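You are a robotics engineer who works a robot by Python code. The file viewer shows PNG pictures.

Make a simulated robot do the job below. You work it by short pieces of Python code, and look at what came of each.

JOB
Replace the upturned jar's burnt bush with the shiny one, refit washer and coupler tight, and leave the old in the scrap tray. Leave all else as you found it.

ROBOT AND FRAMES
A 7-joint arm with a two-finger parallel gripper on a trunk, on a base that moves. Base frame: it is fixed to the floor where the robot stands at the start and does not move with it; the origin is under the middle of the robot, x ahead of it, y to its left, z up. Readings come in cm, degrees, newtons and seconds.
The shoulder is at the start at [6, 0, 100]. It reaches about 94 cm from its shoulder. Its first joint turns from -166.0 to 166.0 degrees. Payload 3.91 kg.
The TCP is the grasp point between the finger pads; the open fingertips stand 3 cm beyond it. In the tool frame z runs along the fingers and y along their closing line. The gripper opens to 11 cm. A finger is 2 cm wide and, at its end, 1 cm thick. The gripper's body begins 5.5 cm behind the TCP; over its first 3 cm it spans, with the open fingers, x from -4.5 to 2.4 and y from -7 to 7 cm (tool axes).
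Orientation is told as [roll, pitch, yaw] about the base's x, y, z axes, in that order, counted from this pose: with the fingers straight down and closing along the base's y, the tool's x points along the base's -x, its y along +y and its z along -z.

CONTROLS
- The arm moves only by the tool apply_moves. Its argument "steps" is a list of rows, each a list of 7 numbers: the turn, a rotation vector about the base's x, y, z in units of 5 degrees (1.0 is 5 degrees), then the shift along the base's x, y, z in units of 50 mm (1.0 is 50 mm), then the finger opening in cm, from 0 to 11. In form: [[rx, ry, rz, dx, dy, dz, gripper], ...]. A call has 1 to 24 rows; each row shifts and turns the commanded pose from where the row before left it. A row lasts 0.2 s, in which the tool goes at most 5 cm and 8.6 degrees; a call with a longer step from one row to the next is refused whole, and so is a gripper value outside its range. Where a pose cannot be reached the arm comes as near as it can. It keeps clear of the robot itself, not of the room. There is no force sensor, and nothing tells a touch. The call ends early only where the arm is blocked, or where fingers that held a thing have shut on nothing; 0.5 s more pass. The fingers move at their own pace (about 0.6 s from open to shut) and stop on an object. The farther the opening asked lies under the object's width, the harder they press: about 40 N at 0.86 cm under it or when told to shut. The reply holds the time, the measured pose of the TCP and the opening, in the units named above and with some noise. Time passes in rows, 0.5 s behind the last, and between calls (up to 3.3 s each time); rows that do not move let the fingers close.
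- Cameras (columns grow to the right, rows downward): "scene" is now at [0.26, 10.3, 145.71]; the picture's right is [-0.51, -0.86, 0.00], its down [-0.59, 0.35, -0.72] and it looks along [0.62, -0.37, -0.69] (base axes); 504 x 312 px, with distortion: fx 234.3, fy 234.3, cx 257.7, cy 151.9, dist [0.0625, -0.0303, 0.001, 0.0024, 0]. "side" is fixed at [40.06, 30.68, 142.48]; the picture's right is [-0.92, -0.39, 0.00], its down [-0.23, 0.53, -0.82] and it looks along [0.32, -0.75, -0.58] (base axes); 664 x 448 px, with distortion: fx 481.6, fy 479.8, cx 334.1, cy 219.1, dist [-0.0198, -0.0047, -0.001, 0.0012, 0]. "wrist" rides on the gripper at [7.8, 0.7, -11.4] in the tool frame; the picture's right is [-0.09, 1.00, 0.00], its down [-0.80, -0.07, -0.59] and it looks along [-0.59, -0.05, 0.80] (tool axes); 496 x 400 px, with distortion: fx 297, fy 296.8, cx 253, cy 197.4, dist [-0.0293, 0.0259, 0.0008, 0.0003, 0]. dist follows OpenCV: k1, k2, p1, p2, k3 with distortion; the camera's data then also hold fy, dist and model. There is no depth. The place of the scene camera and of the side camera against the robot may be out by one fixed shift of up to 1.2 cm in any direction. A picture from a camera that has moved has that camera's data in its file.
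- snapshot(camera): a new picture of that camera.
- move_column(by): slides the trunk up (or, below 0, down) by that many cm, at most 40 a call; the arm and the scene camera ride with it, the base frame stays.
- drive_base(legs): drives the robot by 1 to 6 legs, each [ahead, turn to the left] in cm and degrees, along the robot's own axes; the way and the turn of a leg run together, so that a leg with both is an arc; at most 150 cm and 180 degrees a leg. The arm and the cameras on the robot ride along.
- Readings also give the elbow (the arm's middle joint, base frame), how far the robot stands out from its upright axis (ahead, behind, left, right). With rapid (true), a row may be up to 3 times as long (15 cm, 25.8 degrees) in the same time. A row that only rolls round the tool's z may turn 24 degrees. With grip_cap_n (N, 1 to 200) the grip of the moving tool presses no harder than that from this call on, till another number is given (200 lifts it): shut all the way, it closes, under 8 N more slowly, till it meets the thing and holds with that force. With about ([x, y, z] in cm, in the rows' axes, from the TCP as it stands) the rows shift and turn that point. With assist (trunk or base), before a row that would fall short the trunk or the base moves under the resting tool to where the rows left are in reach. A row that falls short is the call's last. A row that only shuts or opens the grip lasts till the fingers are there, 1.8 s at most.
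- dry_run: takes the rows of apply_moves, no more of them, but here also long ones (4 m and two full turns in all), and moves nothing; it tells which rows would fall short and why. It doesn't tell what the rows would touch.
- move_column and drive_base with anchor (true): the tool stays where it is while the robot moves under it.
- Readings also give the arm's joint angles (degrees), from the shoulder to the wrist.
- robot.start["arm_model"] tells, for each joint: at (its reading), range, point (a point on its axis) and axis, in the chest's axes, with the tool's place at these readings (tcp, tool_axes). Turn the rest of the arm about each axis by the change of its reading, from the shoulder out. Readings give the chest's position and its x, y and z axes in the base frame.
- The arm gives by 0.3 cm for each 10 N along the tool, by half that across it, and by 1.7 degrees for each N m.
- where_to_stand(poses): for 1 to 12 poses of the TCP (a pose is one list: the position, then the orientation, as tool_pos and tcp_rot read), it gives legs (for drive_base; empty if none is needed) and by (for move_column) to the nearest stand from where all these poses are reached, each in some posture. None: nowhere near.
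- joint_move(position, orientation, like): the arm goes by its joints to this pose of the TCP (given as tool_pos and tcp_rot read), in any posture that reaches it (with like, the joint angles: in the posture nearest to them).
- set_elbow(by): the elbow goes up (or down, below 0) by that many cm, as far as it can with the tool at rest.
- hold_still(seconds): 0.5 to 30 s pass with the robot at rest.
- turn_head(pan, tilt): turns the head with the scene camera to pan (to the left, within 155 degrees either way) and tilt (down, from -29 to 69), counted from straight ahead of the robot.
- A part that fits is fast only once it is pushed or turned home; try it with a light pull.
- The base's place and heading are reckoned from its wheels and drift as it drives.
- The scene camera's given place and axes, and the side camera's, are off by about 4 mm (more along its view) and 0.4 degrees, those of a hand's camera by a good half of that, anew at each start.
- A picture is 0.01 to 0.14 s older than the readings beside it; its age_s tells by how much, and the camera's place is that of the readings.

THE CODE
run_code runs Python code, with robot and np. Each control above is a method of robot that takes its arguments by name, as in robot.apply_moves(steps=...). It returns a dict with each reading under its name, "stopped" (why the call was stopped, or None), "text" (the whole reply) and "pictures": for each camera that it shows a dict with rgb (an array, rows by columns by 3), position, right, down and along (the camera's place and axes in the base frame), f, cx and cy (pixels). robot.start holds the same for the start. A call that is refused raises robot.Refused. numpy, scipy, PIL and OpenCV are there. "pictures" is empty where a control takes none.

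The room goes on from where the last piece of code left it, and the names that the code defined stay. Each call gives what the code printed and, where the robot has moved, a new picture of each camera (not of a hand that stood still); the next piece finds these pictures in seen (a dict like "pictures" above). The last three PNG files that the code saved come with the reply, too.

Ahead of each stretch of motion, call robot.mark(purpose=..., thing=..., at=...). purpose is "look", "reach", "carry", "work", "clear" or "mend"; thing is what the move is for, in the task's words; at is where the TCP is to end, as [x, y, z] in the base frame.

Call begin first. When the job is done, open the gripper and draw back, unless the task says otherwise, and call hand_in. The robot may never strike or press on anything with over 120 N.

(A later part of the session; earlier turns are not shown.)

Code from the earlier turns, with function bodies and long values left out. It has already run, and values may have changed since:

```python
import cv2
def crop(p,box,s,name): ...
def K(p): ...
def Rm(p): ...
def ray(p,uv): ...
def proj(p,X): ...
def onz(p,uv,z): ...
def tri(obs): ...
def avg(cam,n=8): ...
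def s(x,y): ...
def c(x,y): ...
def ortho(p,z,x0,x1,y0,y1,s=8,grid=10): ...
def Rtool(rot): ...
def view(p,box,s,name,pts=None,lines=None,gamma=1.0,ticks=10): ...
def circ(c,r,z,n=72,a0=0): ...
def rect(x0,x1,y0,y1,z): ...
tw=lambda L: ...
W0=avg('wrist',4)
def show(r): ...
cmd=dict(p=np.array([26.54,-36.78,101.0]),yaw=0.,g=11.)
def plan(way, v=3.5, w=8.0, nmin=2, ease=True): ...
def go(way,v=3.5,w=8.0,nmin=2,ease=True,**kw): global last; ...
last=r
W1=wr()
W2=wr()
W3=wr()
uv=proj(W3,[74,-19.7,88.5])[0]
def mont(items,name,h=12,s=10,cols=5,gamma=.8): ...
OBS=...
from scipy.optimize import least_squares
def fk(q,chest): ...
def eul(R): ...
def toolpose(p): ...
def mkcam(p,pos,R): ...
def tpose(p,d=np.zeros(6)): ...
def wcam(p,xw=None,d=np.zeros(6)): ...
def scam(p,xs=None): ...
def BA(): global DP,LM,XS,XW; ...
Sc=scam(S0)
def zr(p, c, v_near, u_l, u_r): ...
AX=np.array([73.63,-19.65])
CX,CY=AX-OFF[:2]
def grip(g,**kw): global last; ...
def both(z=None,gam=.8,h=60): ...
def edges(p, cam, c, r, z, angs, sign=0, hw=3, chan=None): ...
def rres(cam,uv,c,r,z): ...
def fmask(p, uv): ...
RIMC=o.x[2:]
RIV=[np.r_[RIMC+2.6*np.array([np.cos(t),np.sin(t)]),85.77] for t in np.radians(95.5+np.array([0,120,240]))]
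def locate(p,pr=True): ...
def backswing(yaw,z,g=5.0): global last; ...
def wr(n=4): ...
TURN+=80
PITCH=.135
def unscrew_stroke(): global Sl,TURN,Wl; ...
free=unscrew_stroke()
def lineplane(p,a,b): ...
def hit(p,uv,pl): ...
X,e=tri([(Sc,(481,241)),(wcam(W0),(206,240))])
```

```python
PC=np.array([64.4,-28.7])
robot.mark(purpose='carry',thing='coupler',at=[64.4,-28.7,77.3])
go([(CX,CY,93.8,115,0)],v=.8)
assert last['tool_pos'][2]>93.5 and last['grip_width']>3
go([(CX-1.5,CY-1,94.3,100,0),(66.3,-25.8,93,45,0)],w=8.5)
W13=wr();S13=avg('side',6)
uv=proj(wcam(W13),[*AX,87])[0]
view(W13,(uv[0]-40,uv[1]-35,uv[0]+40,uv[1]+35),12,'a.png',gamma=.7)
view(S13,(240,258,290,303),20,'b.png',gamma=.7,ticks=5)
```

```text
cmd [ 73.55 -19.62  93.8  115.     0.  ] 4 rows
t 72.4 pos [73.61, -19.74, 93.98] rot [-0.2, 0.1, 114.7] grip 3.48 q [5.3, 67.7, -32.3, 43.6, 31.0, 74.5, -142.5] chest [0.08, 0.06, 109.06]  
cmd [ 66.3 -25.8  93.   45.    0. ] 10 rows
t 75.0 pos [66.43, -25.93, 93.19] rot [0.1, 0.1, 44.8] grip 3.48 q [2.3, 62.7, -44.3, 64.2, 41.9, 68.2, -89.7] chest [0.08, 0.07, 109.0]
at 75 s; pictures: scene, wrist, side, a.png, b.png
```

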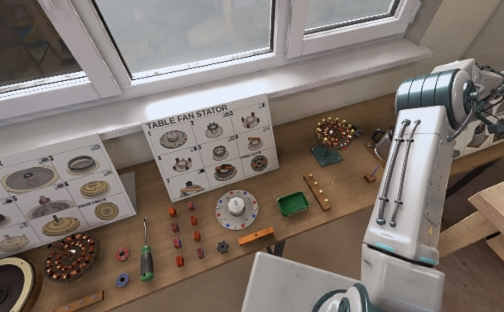

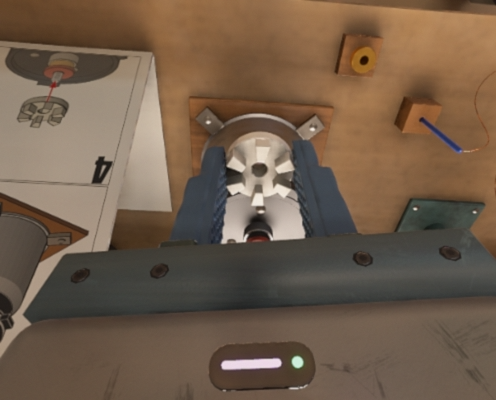

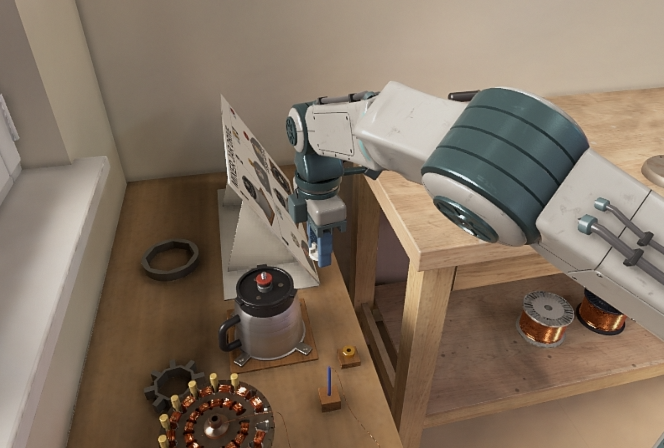

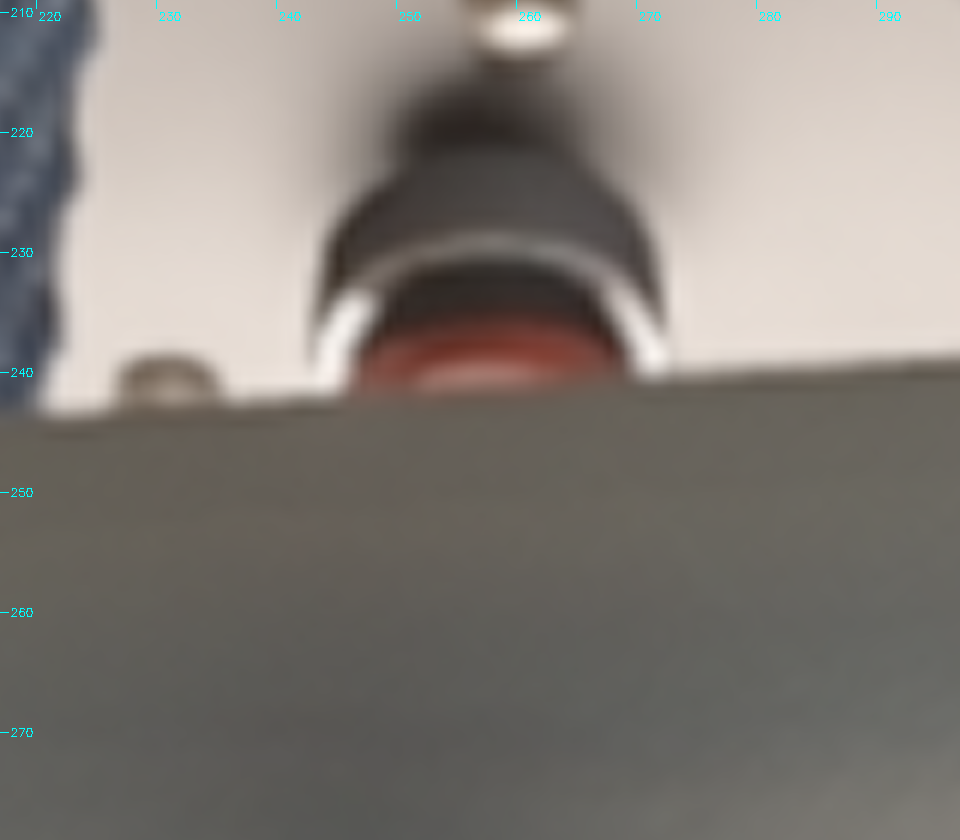

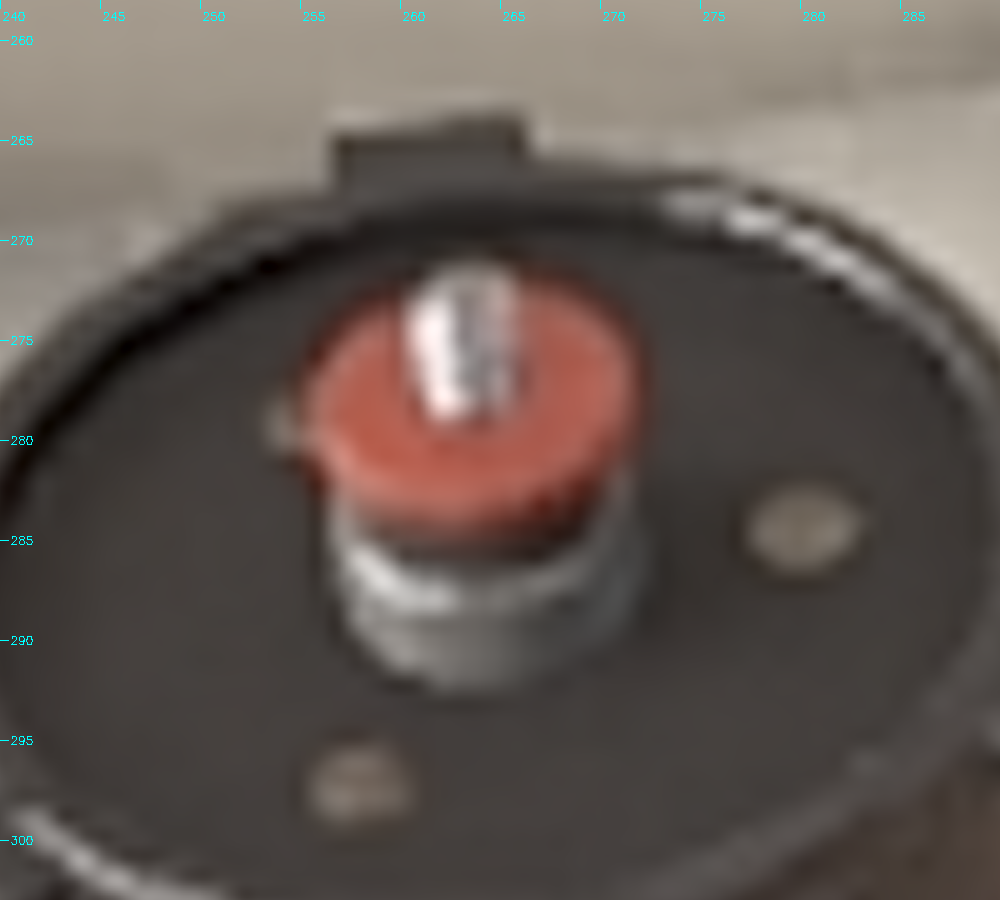

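```python
w=wcam(W13)
print(proj(w,LM['bush']),proj(w,LM['plate1']),proj(w,LM['plate3']))
view(w,(325,20,395,90),13,'a.png',gamma=.7,ticks=5,pts=[LM['bush']])
view(Sc,(330,338,370,375),24,'b.png',gamma=.7,ticks=5)
view(w,(0,40,130,140),8,'c.png')
```

```text
[[365.11137027  59.44842432]] [[334.26768477 106.69890959]] [[189.57022365  95.15075419]]
at 75 s; pictures: a.png, b.png, c.png
```

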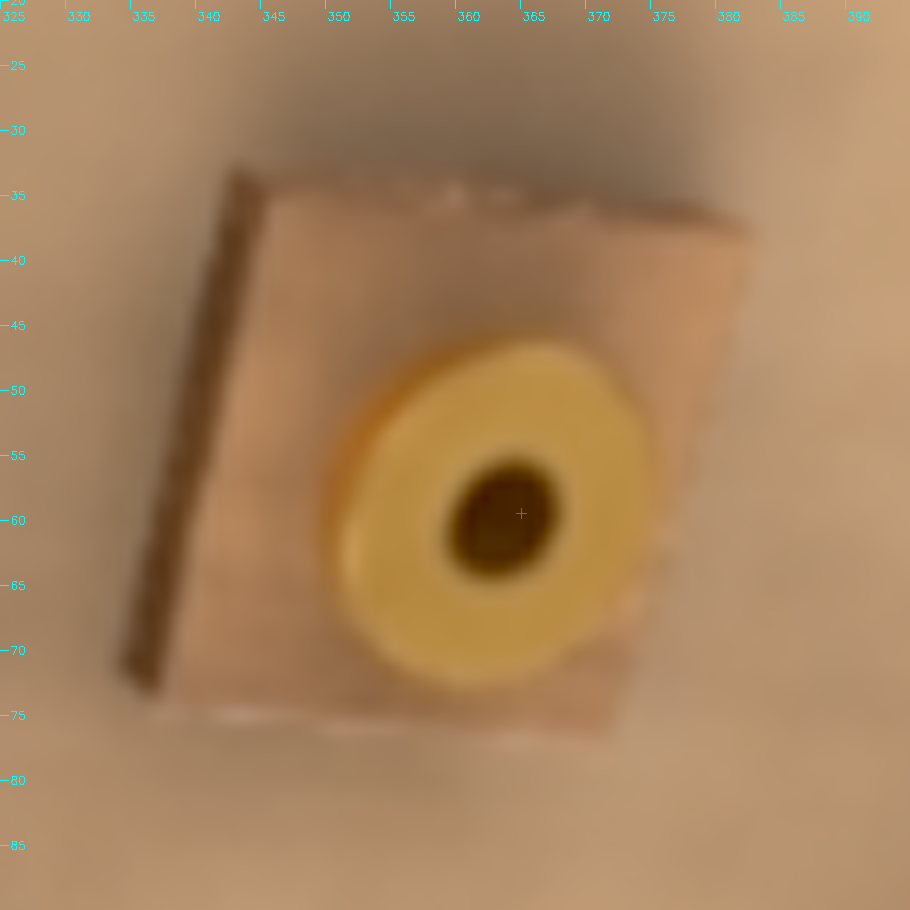

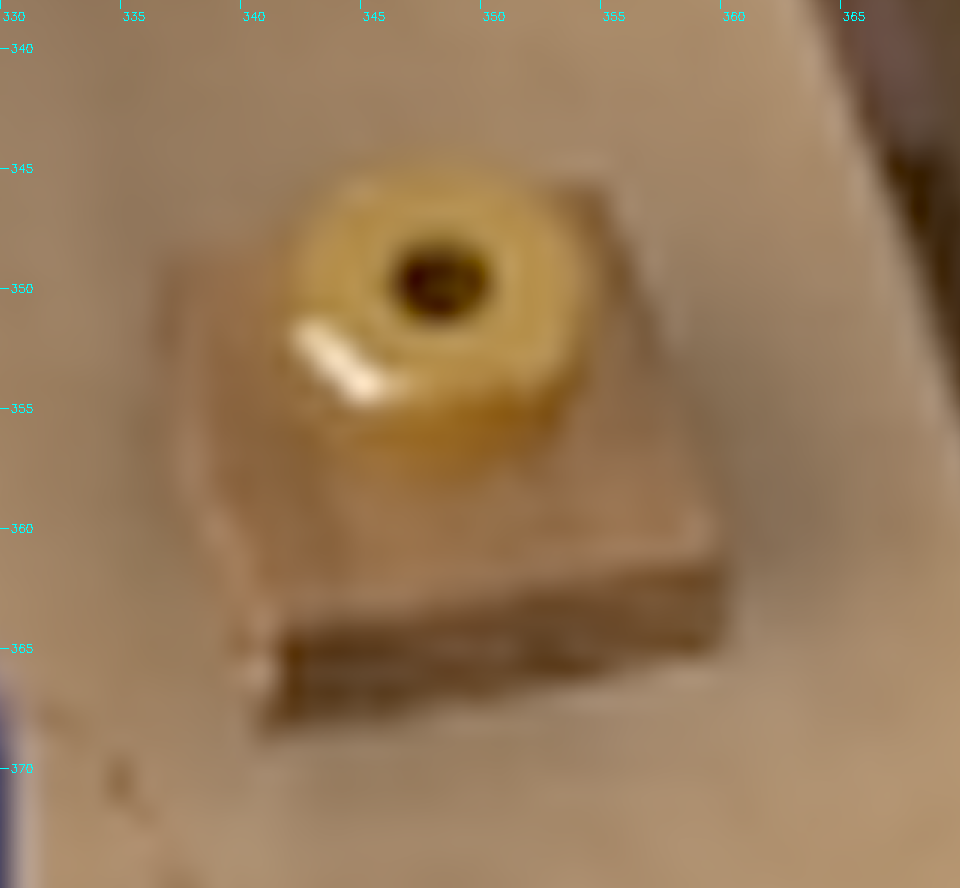

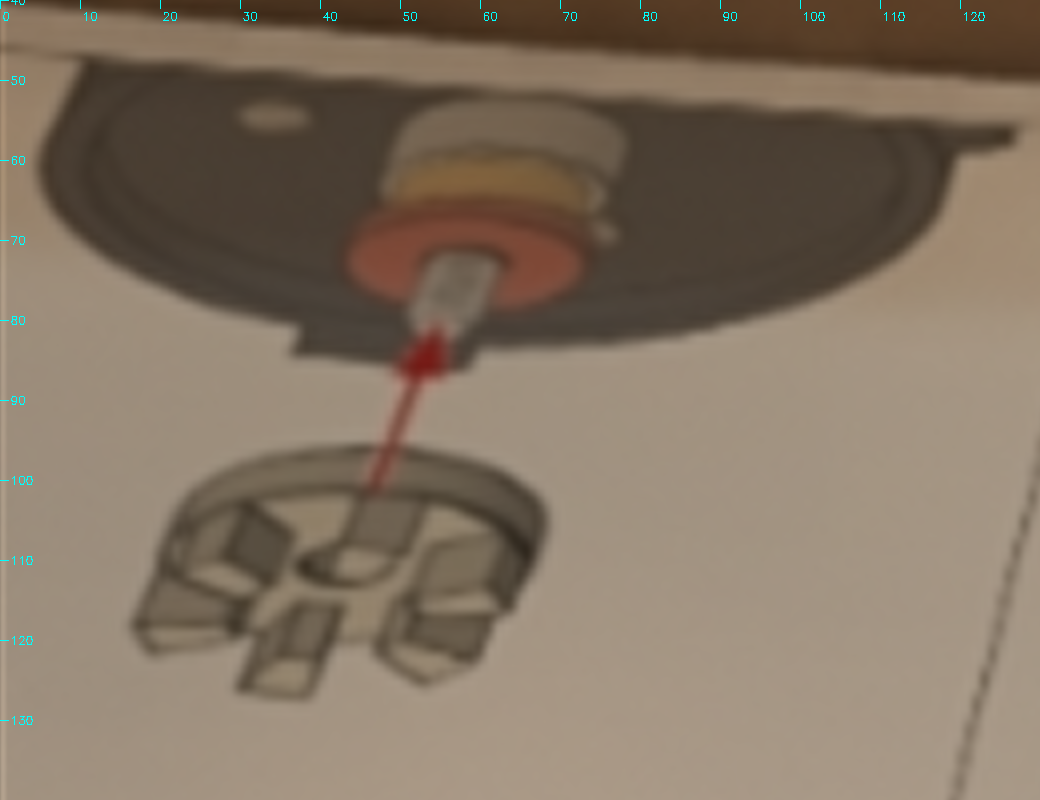

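```python
X1,e=tri([(Sc,(360.3,361.3)),(w,(383,37.8))]);print(X1,e)
X2,e=tri([(Sc,(341,364.2)),(w,(372,77.3))]);print(X2,e)
X3,e=tri([(Sc,(355.3,345.8)),(w,(345.6,35))]);print(X3,e)
print(tri([(Sc,(348.3,349.8)),(w,(363.7,59.9))]))
for X,v in((X1,365.2),(X2,368.6)):
    print(least_squares(lambda z:proj(Sc,[X[0],X[1],z[0]])[0,1]-v,[74]).x)
go([(*PC,88.5,35,0),(*PC,78.2,35,0)],v=3)
W14,S14=both(z=75)
```

```text
[ 56.23 -19.74  74.83] [0.07, 0.07]
[ 58.95 -17.79  75.  ] [0.05, 0.05]
[ 58.21 -22.46  74.89] [0.1, 0.1]
(array([ 58.58, -20.13,  76.26]), [0.05, 0.05])
[73.76776748]
[73.80008603]
cmd [ 64.4 -28.7  78.2  35.    0. ] 7 rows
t 76.8 pos [64.48, -28.79, 78.33] rot [0.3, 0.1, 34.7] grip 3.48 q [7.0, 75.2, -40.0, 63.8, 48.1, 56.8, -85.5] chest [0.09, 0.06, 109.04]
at 77 s; pictures: scene, wrist, side, a.png
```

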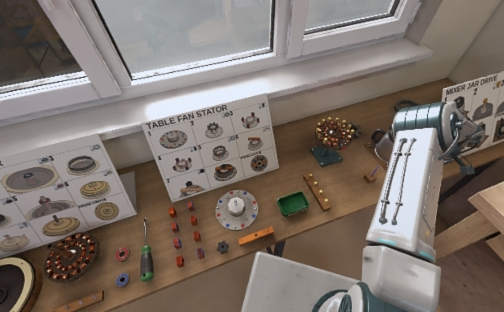

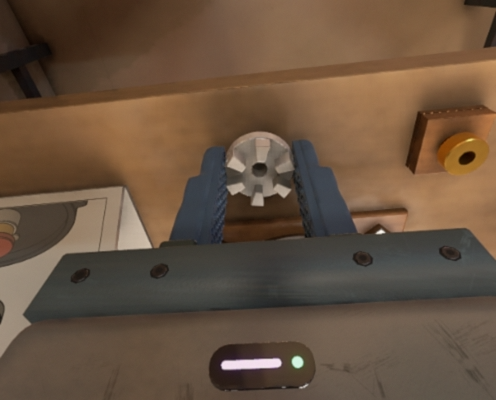

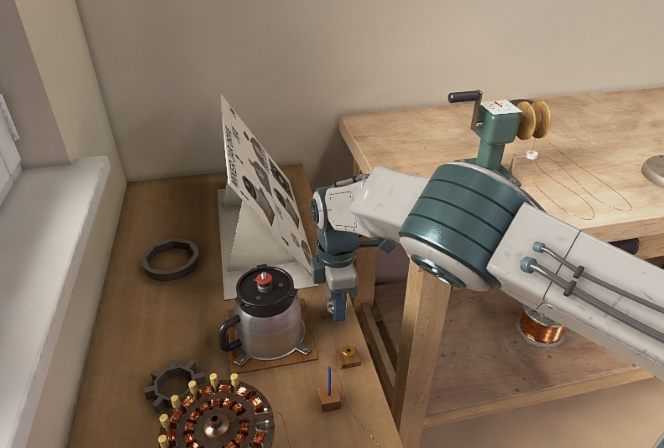

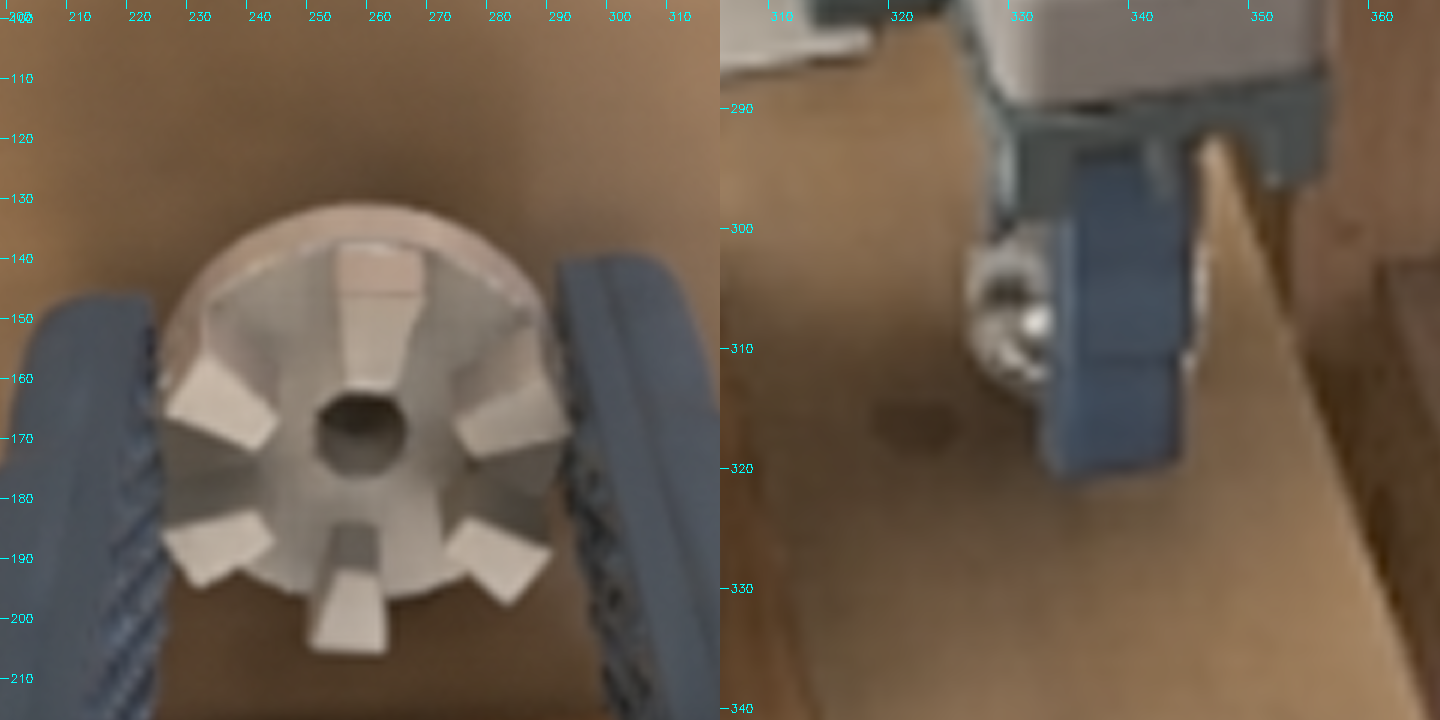

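```python
def blob(p,uv,h=12,chan=(1,0,0),frac=.5):
    x,y=int(round(uv[0])),int(round(uv[1]));g=p['rgbf'][y-h:y+h+1,x-h:x+h+1]@np.array(chan,float)
    g=cv2.resize(g,None,fx=8,fy=8,interpolation=cv2.INTER_CUBIC);n=g.shape[0]
    c_=g[n//2-32:n//2+32,n//2-32:n//2+32];lo=c_.min();k=np.unravel_index(c_.argmin(),c_.shape)
    th=lo+frac*(np.percentile(g,75)-lo)
    m,lab=cv2.connectedComponents((g<th).astype(np.uint8));ys,xs=np.nonzero(lab==lab[n//2-32+k[0],n//2-32+k[1]])
    return np.array([x-h+(xs.mean()+.5)/8-.5,y-h+(ys.mean()+.5)/8-.5])
BU=np.array([58.55,-20.1,76.3])
def bushuv(p): return blob(p,proj(wcam(p),BU)[0],14,frac=.7)
u14=bushuv(W14);print(u14,proj(wcam(W14),BU))
print(tri([(wcam(W14),u14),(wcam(W13),(363.7,59.9)),(wcam(W1,d=DP['W1']),OBS['bush']['W1']),(wcam(W2,d=DP['W2']),OBS['bush']['W2']),(wcam(W3,d=DP['W3']),OBS['bush']['W3'])]))
B14=onz(wcam(W14),u14,76.3)
def dz_by(p,X,uv): return least_squares(lambda z:proj(wcam(p,d=np.r_[0,0,z,0,0,0]),X)[0]-uv,[0.])
go([(*PC,76.95,35,0)],v=.4)
W15,S15=both(z=74.5);o=dz_by(W15,B14,bushuv(W15));print('held up by',o.x,o.fun)
```

```text
[466.57993395 157.53216339] [[468.23926869 156.59346442]]
(array([ 58.57, -20.09,  76.31]), [0.06, 0.07, 0.04, 0.04, 0.07])
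cmd [ 64.4  -28.7   76.95  35.     0.  ] 5 rows
t 77.9 pos [64.52, -28.77, 77.03] rot [0.3, 0.2, 34.7] grip 3.48 q [7.4, 76.4, -39.4, 62.8, 48.2, 56.1, -85.2] chest [0.09, 0.06, 109.04]  
held up by [0.05202693] [-1.67208632  2.00623294]
at 78 s; pictures: scene, wrist, side, a.png
```

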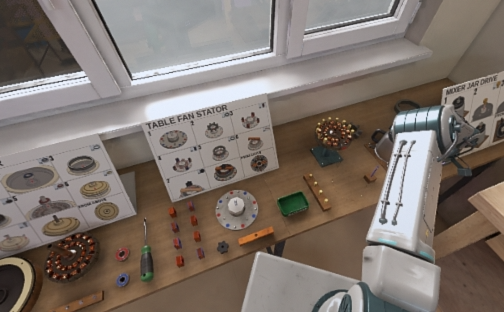

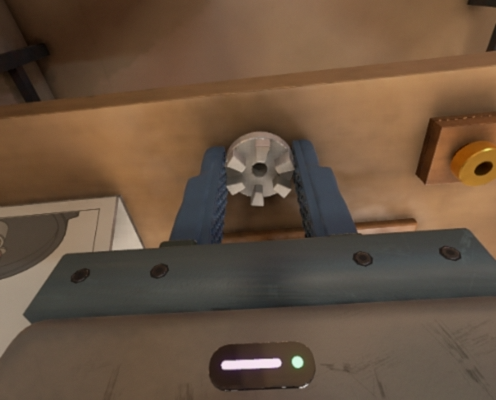

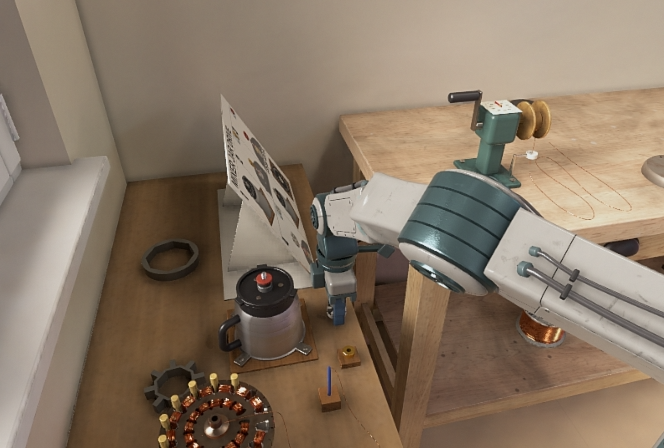

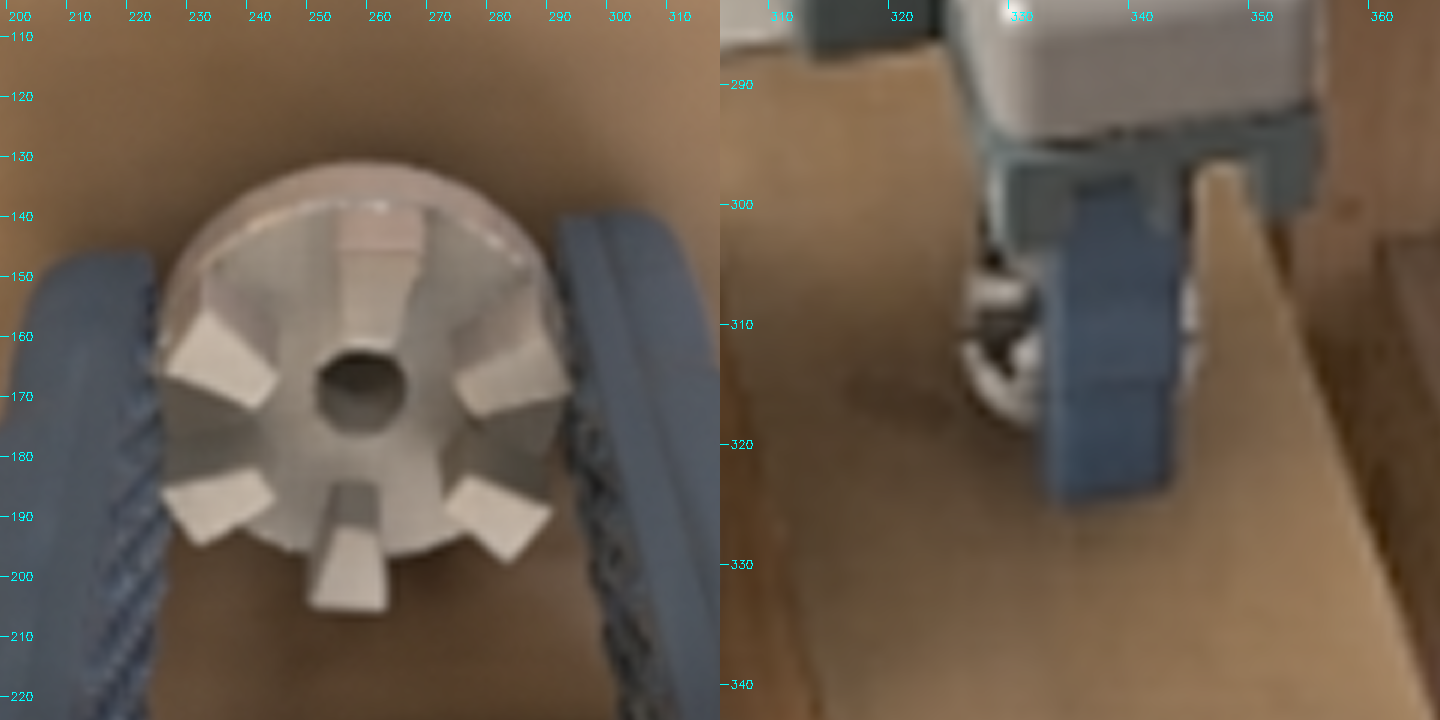

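```python
def shift(pa,pb,box):
    x0,y0,x1,y1=box;a=pa['rgbf'].mean(2).astype('f');b=pb['rgbf'].mean(2).astype('f')
    T=a[y0:y1,x0:x1];m=20;X0,Y0=max(x0-m,0),max(y0-m,0)
    res=cv2.matchTemplate(b[Y0:y1+m,X0:x1+m],T,cv2.TM_CCOEFF_NORMED);k=cv2.minMaxLoc(res)[3]
    M=np.array([[1,0,X0+k[0]],[0,1,Y0+k[1]]],'f')
    cc,M=cv2.findTransformECC(T,b,M,cv2.MOTION_TRANSLATION,(3,100,1e-5),None,1);return M[:,2]-[x0,y0],cc
def dzmove(pa,pb,box,z):
    sh,cc=shift(pa,pb,box);uv=np.array([(box[0]+box[2]-1)/2,(box[1]+box[3]-1)/2]);X=onz(wcam(pa),uv,z)
    o=least_squares(lambda d:proj(wcam(pa,d=np.r_[0,0,d,0,0,0]),X)[0]-uv-sh,[0.]);print('moved dz %.3f of %.3f'%(o.x[0],pb['cmd'][2]-pa['cmd'][2]),'res',o.fun.round(2),'cc %.3f'%cc);return o.x[0]
dzmove(W14,W15,(398,160,422,182),74.3)
go([(*PC,76.7,35,0)],nmin=1,ease=False)
W16,S16=both(z=74.5);dzmove(W15,W16,(408,168,434,192),74.3);dzmove(W15,W16,(420,108,446,132),74.3)
```

```text
moved dz -1.227 of -1.250 res [-1.73  1.4 ] cc 0.986
cmd [ 64.4 -28.7  76.7  35.    0. ] 1 rows
t 78.3 pos [64.53, -28.76, 77.02] rot [0.1, 0.0, 34.9] grip 3.48 q [7.5, 76.5, -39.4, 62.6, 48.2, 56.1, -85.2] chest [0.03, 0.09, 109.05]  
moved dz -0.031 of -0.250 res [-0.21  0.17] cc 0.998
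moved dz -0.039 of -0.250 res [-0.13  0.17] cc 0.996
at 78 s; pictures: scene, wrist, side, a.png
```

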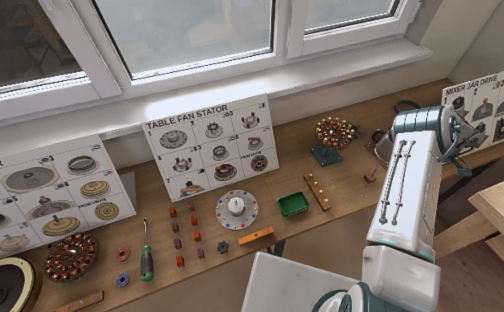

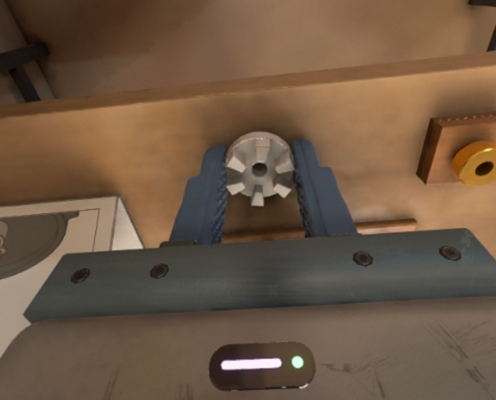

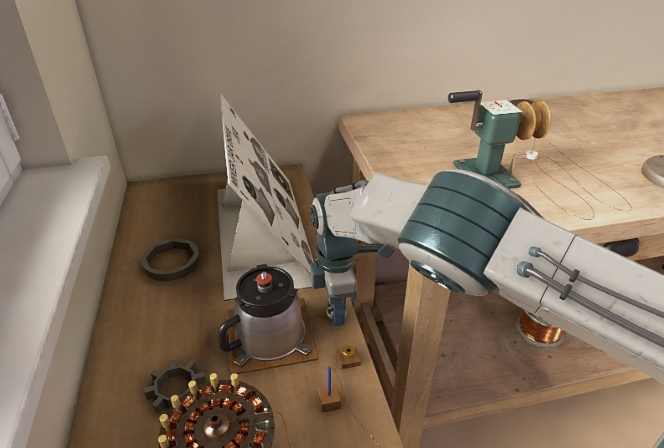

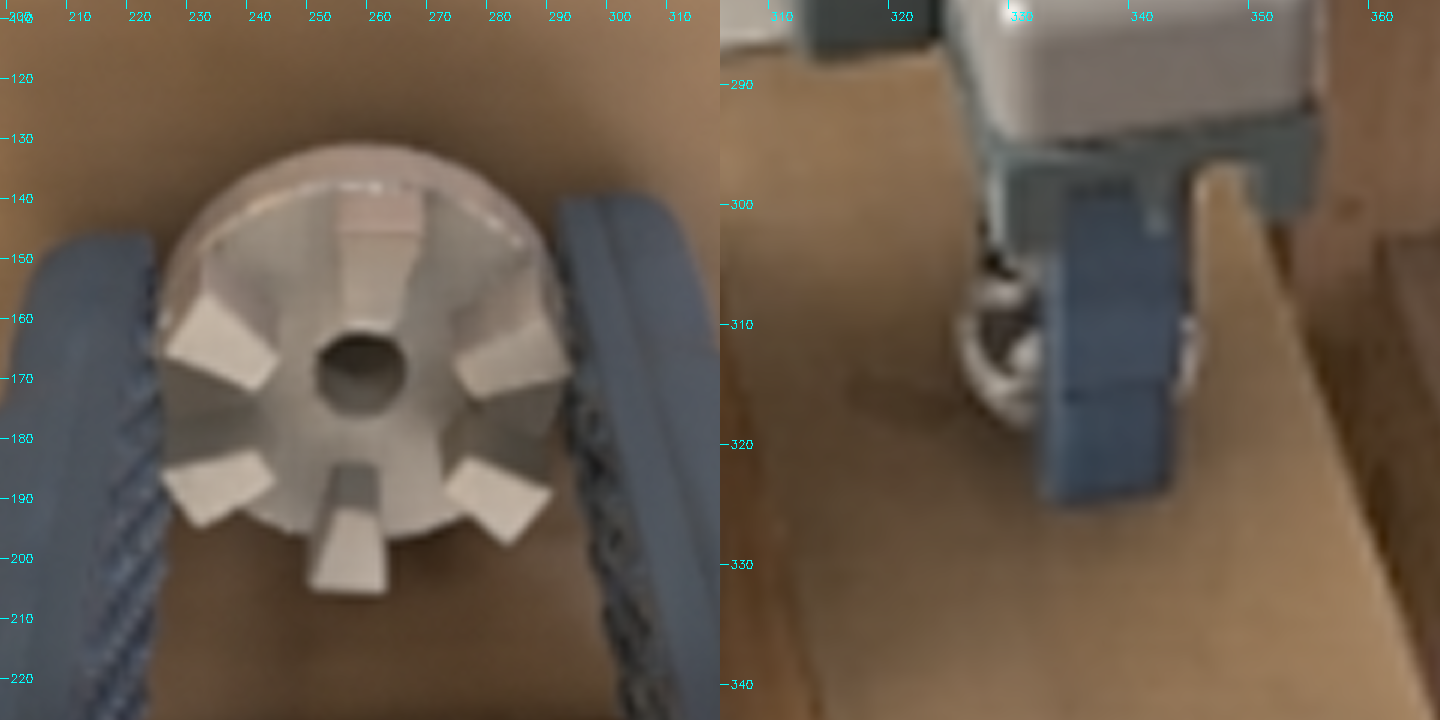

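```python
robot.mark(purpose='clear',thing='coupler',at=[64.4,-28.7,77.0])
last=robot.apply_moves(steps=[[0,0,0,0,0,.25/5,0],[0,0,0,0,0,0,5.0]]);cmd['p'][2]+=.25;cmd['g']=5.;show(last)
W17,S17=both(z=74.5);dzmove(W15,W17,(408,168,434,192),74.3);print(shift(W16,W17,(240,150,280,190)))
```

```text
t 79.0 pos [64.55, -28.83, 77.09] rot [0.1, 0.0, 34.9] grip 5.03 q [7.4, 76.4, -39.3, 62.9, 48.1, 55.9, -85.3] chest [0.09, 0.05, 109.03]  
moved dz 0.001 of 0.000 res [-0.2   0.16] cc 0.999
(array([-0.1663208 , -0.26454163]), 0.9730663398288463)
at 79 s; pictures: scene, wrist, side, a.png
```

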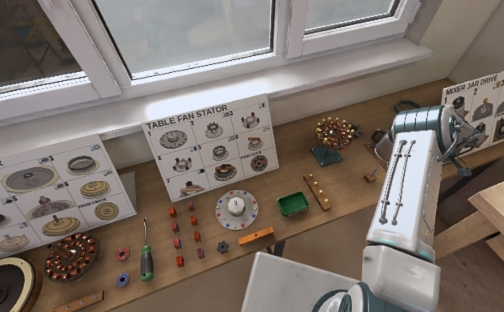

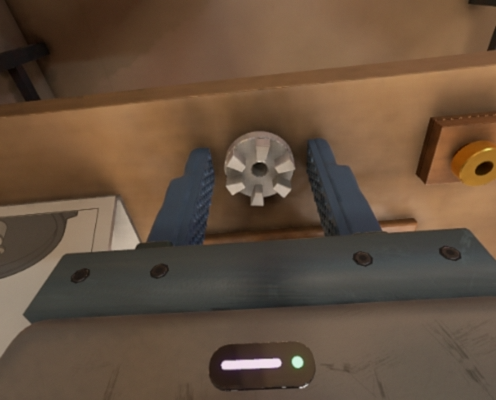

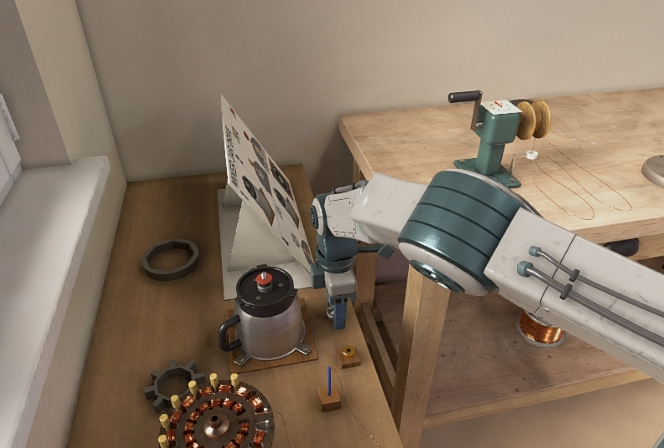

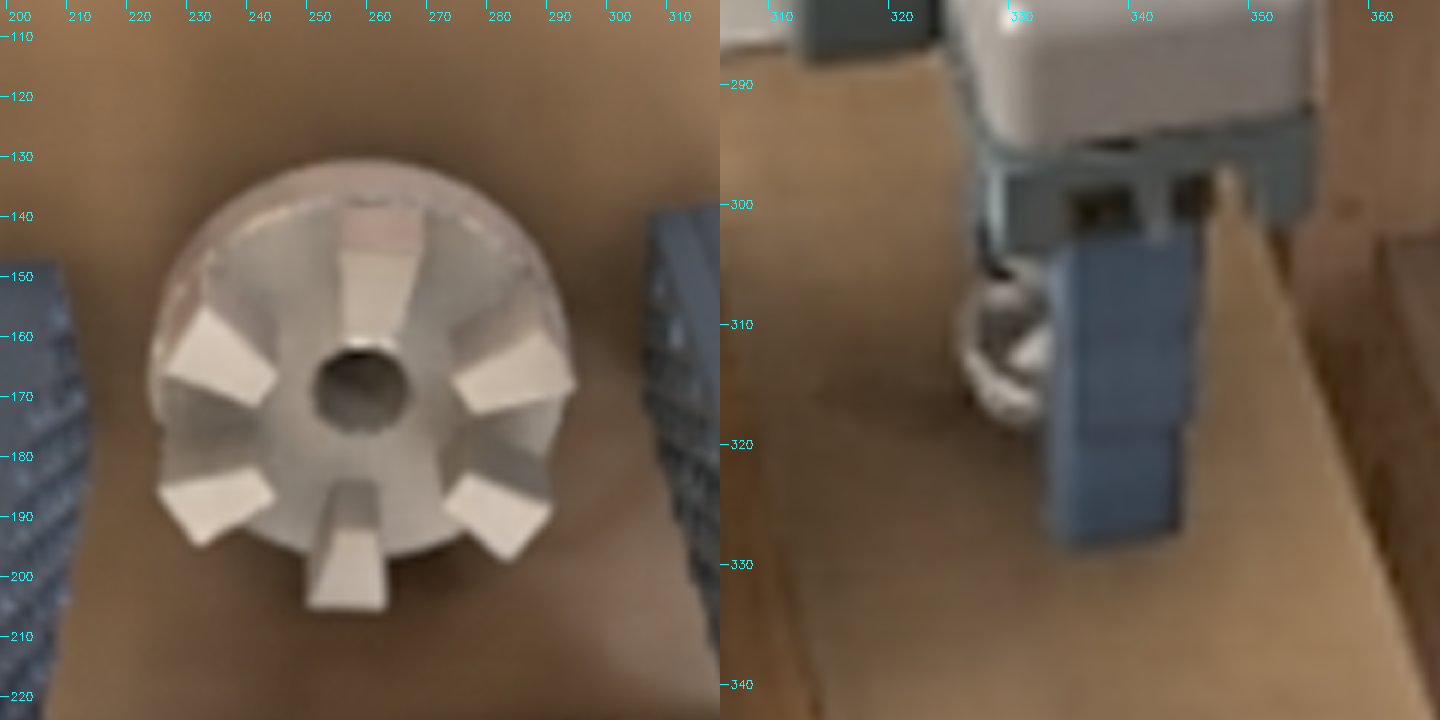

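```python
robot.mark(purpose='reach',thing='washer',at=[73.6,-19.67,90.5])
go([(*PC,81,35,5),(65.3,-27.8,89.5,35,4.8),(68,-25.1,92.8,35,4.5),(71,-22.1,93.4,35,4.3),(CX,CY,92.8,35,4.2)],v=3)
W18,S18=both(z=87.8,h=40);locate(W18)
```

```text
cmd [ 73.55 -19.62  92.8   35.     4.2 ] 10 rows
t 81.5 pos [73.7, -19.67, 92.93] rot [0.0, 0.0, 34.8] grip 4.15 q [1.7, 70.8, -44.2, 44.0, 42.5, 76.5, -66.4] chest [-0.03, 0.04, 108.98]  
yaw 35.0 d [-0.13 -0.09  0.79 -0.  ] tip-axis [-0.116 -0.086] in tool [-0.145  0.004] tipz 90.65 true-cmd [-0.07 -0.13  0.85] inl 39 57
at 82 s; pictures: scene, wrist, side, a.png
```

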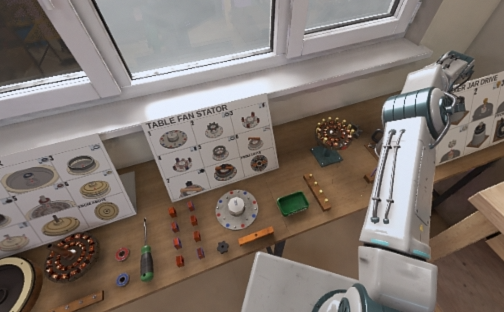

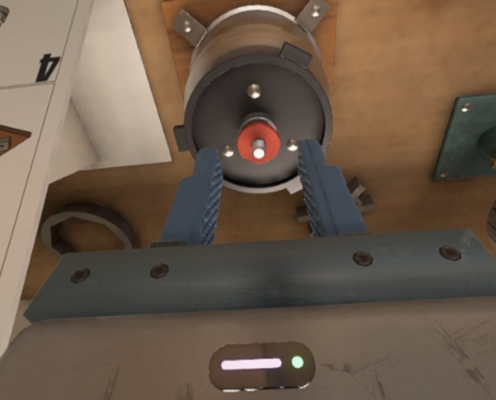

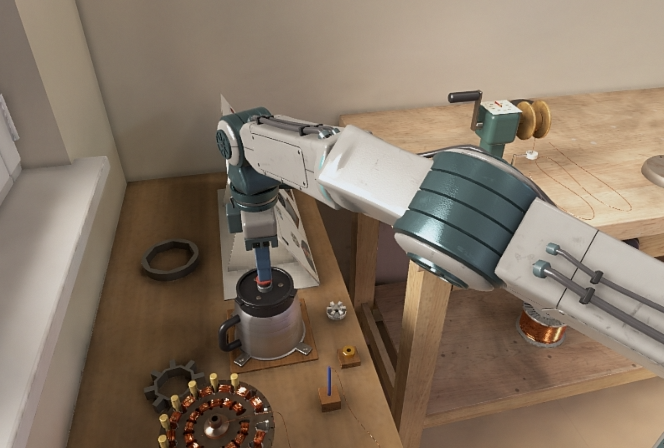

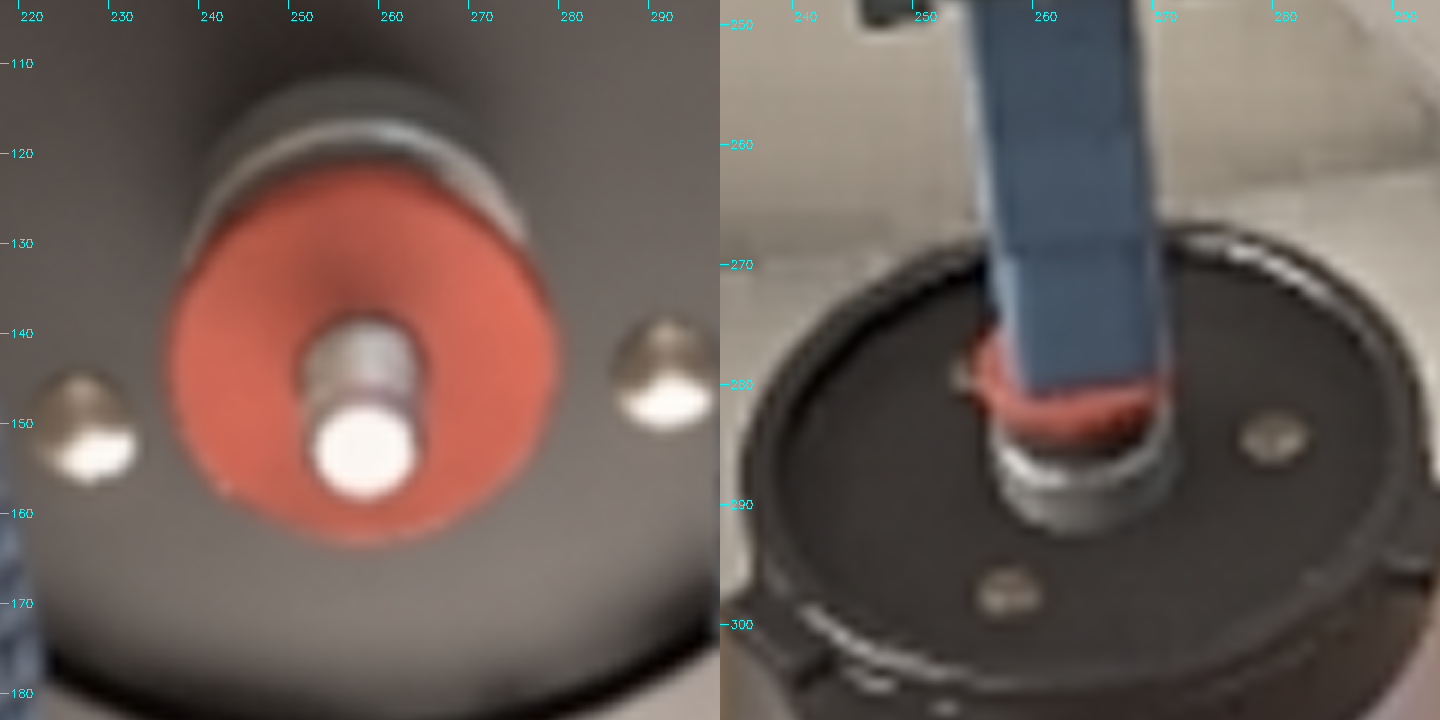

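```python
RED=(1,-.5,-.5)
w=wcam(W18);sc=scam(S13)
Ew=[edges(W18,w,AX,1.4,87.8,np.arange(100,261,5.),-1,3,RED),edges(W18,w,AX,1.4,87.5,np.arange(-80,81,5.),-1,3,RED)]
Es=[edges(S13,sc,AX,1.4,87.8,np.r_[95:150:6.,210:266:6.],-1,2,RED),edges(S13,sc,AX,1.4,87.5,np.arange(-80,81,8.),-1,2,RED)]
f=lambda x:np.concatenate([rres(w,Ew[0],x[:2],x[2],x[3]),rres(w,Ew[1],x[:2],x[2],x[4]),rres(sc,Es[0],x[:2],x[2],x[3]),rres(sc,Es[1],x[:2],x[2],x[4])])
o=least_squares(f,[*AX,1.4,87.8,87.5],loss='soft_l1',f_scale=.03);print(o.x.round(3),np.std(o.fun))
print('shaft top',onz(w,(258.5,153.0),89.0),tri([(w,(258.5,153.0)),(sc,(263.1,272.7))]))
for a,uv in zip(RIV,[(292,144.2),(254.3,91.3),(227.6,150.5)]): print(proj(w,a).round(1))
view(w,(215,80,305,170),11,'a.png',lines=[circ(o.x,o.x[2],o.x[3]),circ(o.x,o.x[2],o.x[4]),circ(RIMC,1.3,85.68),circ(RIMC,1.3,86.6)]+[circ(a,.42,a[2]) for a in RIV],gamma=.8)
```

```text
[ 73.646 -19.648   1.28   87.904  87.612] 0.018184641553906162
shaft top [ 73.65497842 -19.63823422  89.        ] (array([ 73.64, -19.64,  88.96]), [0.03, 0.03])
[[292.8 143.7]]
[[254.1  88.2]]
[[226.5 149.4]]
at 82 s; pictures: a.png
```

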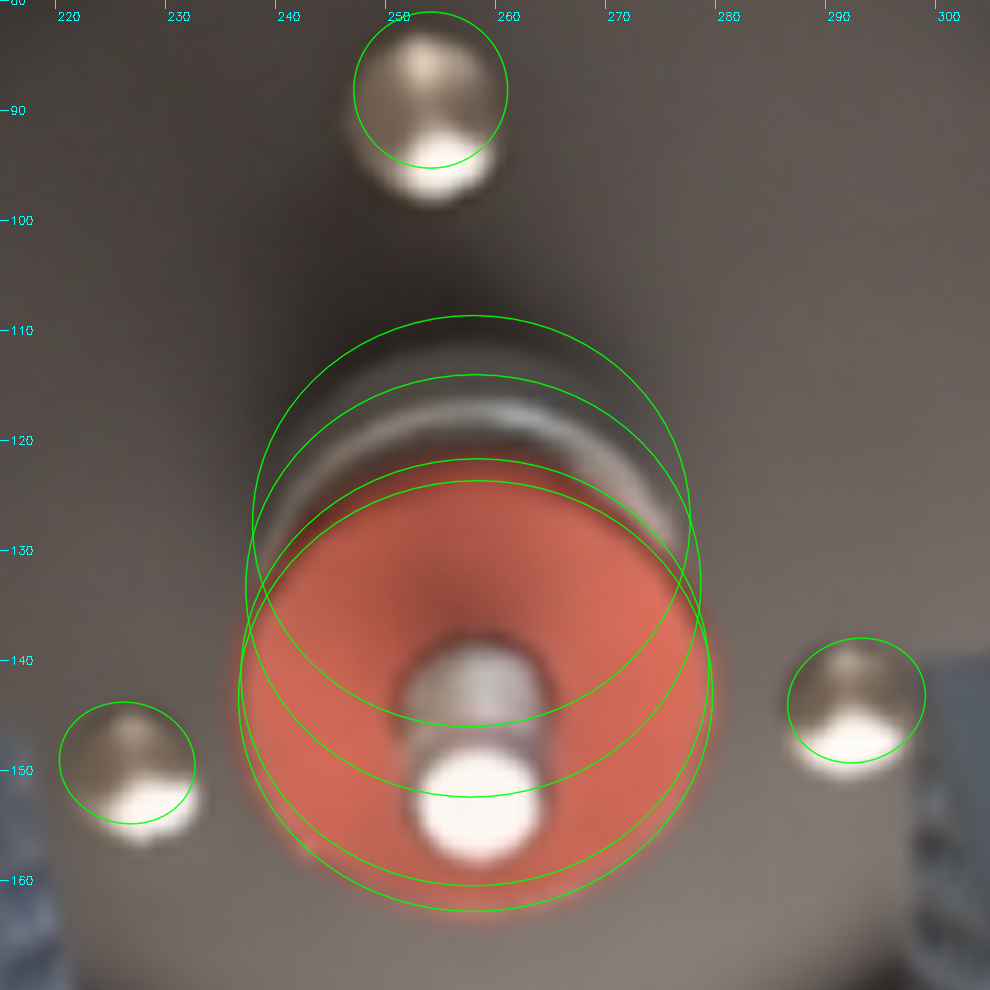

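```python
go([(CX,CY,90.44,35,3.7)],v=1.0)
W19,S19=both(z=87.8,h=40)
grip(0,grip_cap_n=14)
W20,S20=both(z=87.8,h=40)
view(W19,(215,115,305,195),10,'b.png',lines=[circ(AX,1.3,87.9),circ(AX,1.3,87.6)] if 0 else None,gamma=.8)
```

```text
cmd [ 73.55 -19.62  90.44  35.     3.7 ] 4 rows
t 82.7 pos [73.58, -19.68, 90.49] rot [0.0, 0.0, 34.8] grip 3.83 q [1.8, 72.4, -43.2, 44.5, 42.7, 74.3, -66.6] chest [-0.01, 0.03, 108.98]  
t 84.1 pos [73.55, -19.69, 90.49] rot [0.0, 0.0, 34.8] grip 2.54 q [1.8, 72.3, -43.2, 44.6, 42.7, 74.3, -66.6] chest [-0.02, 0.03, 108.98]
at 84 s; pictures: scene, wrist, side, a.png, b.png
```

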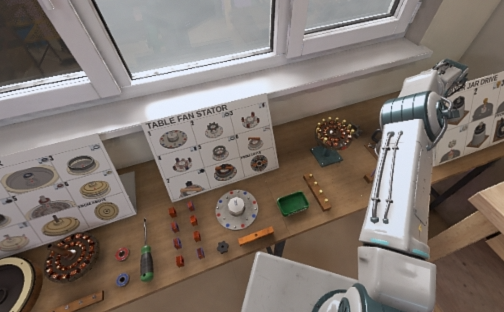

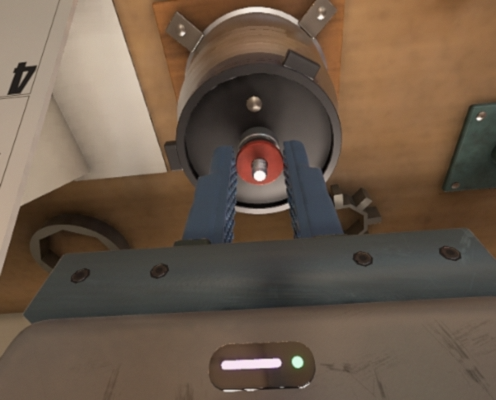

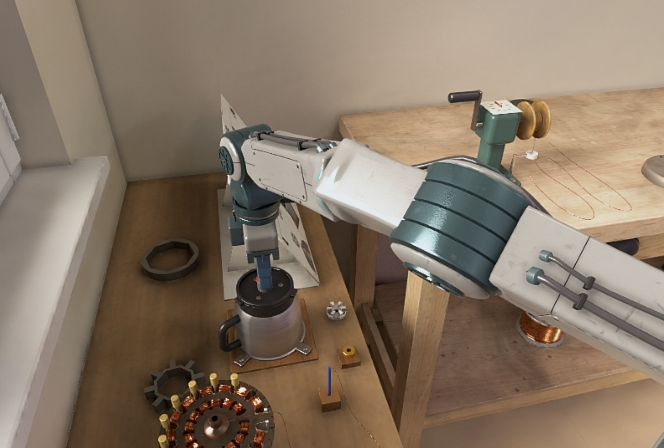

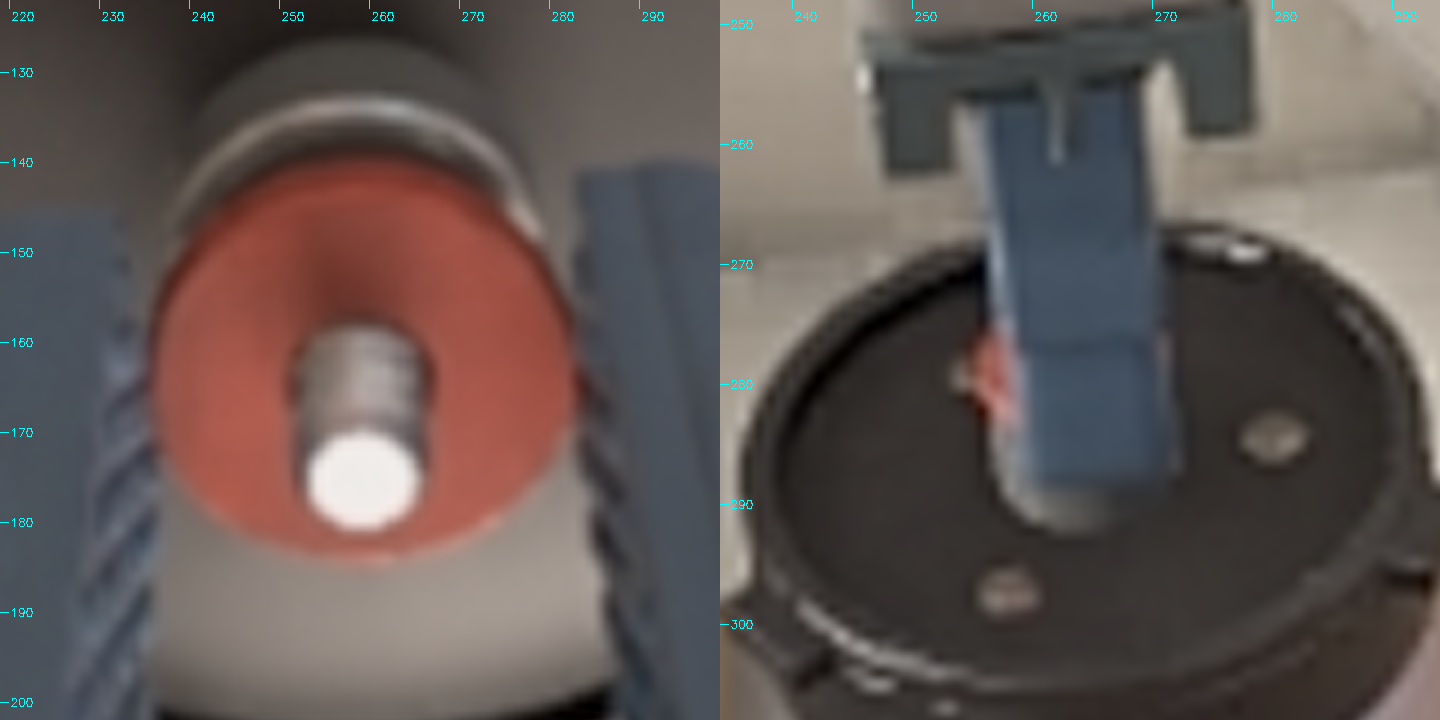

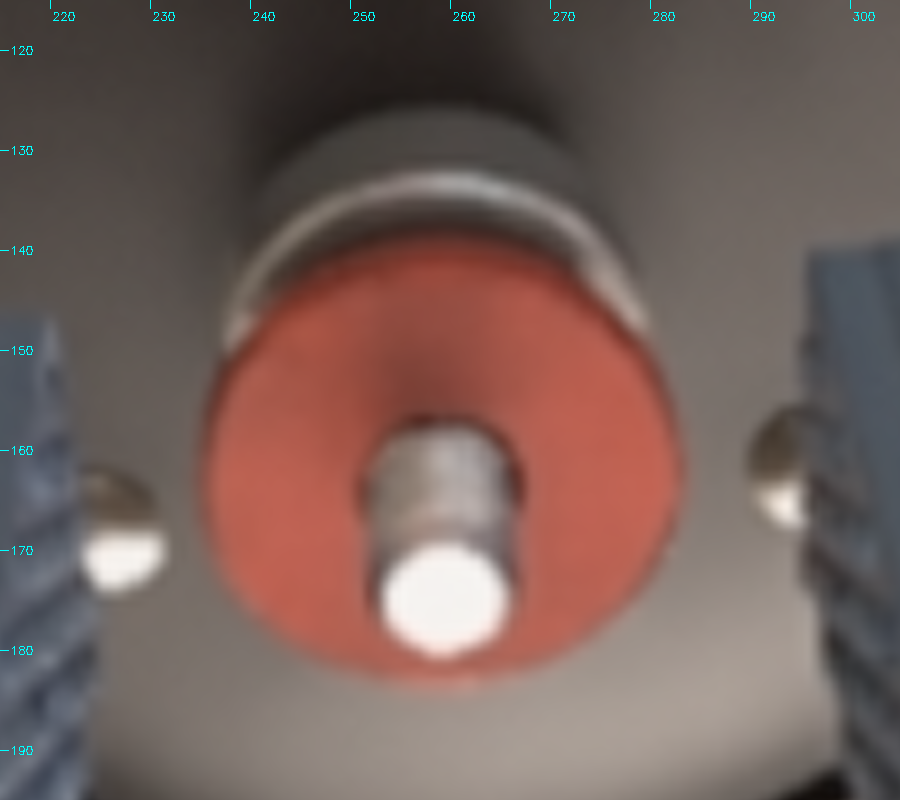

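```python
nn=np.array([np.cos(np.radians(35.3)),np.sin(np.radians(35.3))]);tt=np.array([nn[1],-nn[0]])
print('coupler t,n',PC@tt,PC@nn,'block edge t',X3[:2]@tt)
tW=(X3[:2]@tt+PC@tt-1.8)/2;PW=tW*tt+35.9*nn;print(tW,PW)
robot.mark(purpose='carry',thing='washer',at=[*PW,76.9])
go([(CX,CY,92.7,35,0)],v=.7)
W21,S21=both(z=89.6,h=40)
```

```text
coupler t,n 60.63717984559835 35.97474698135572 block edge t 51.96754258856424
55.4023612170813 [ 61.31401632 -24.47086085]
cmd [ 73.55 -19.62  92.7   35.     0.  ] 5 rows
t 85.4 pos [73.57, -19.69, 92.79] rot [0.0, -0.1, 34.9] grip 2.54 q [1.4, 71.3, -45.6, 43.8, 44.0, 76.8, -66.8] chest [-0.01, 0.06, 108.94]
at 85 s; pictures: scene, wrist, side, a.png
```

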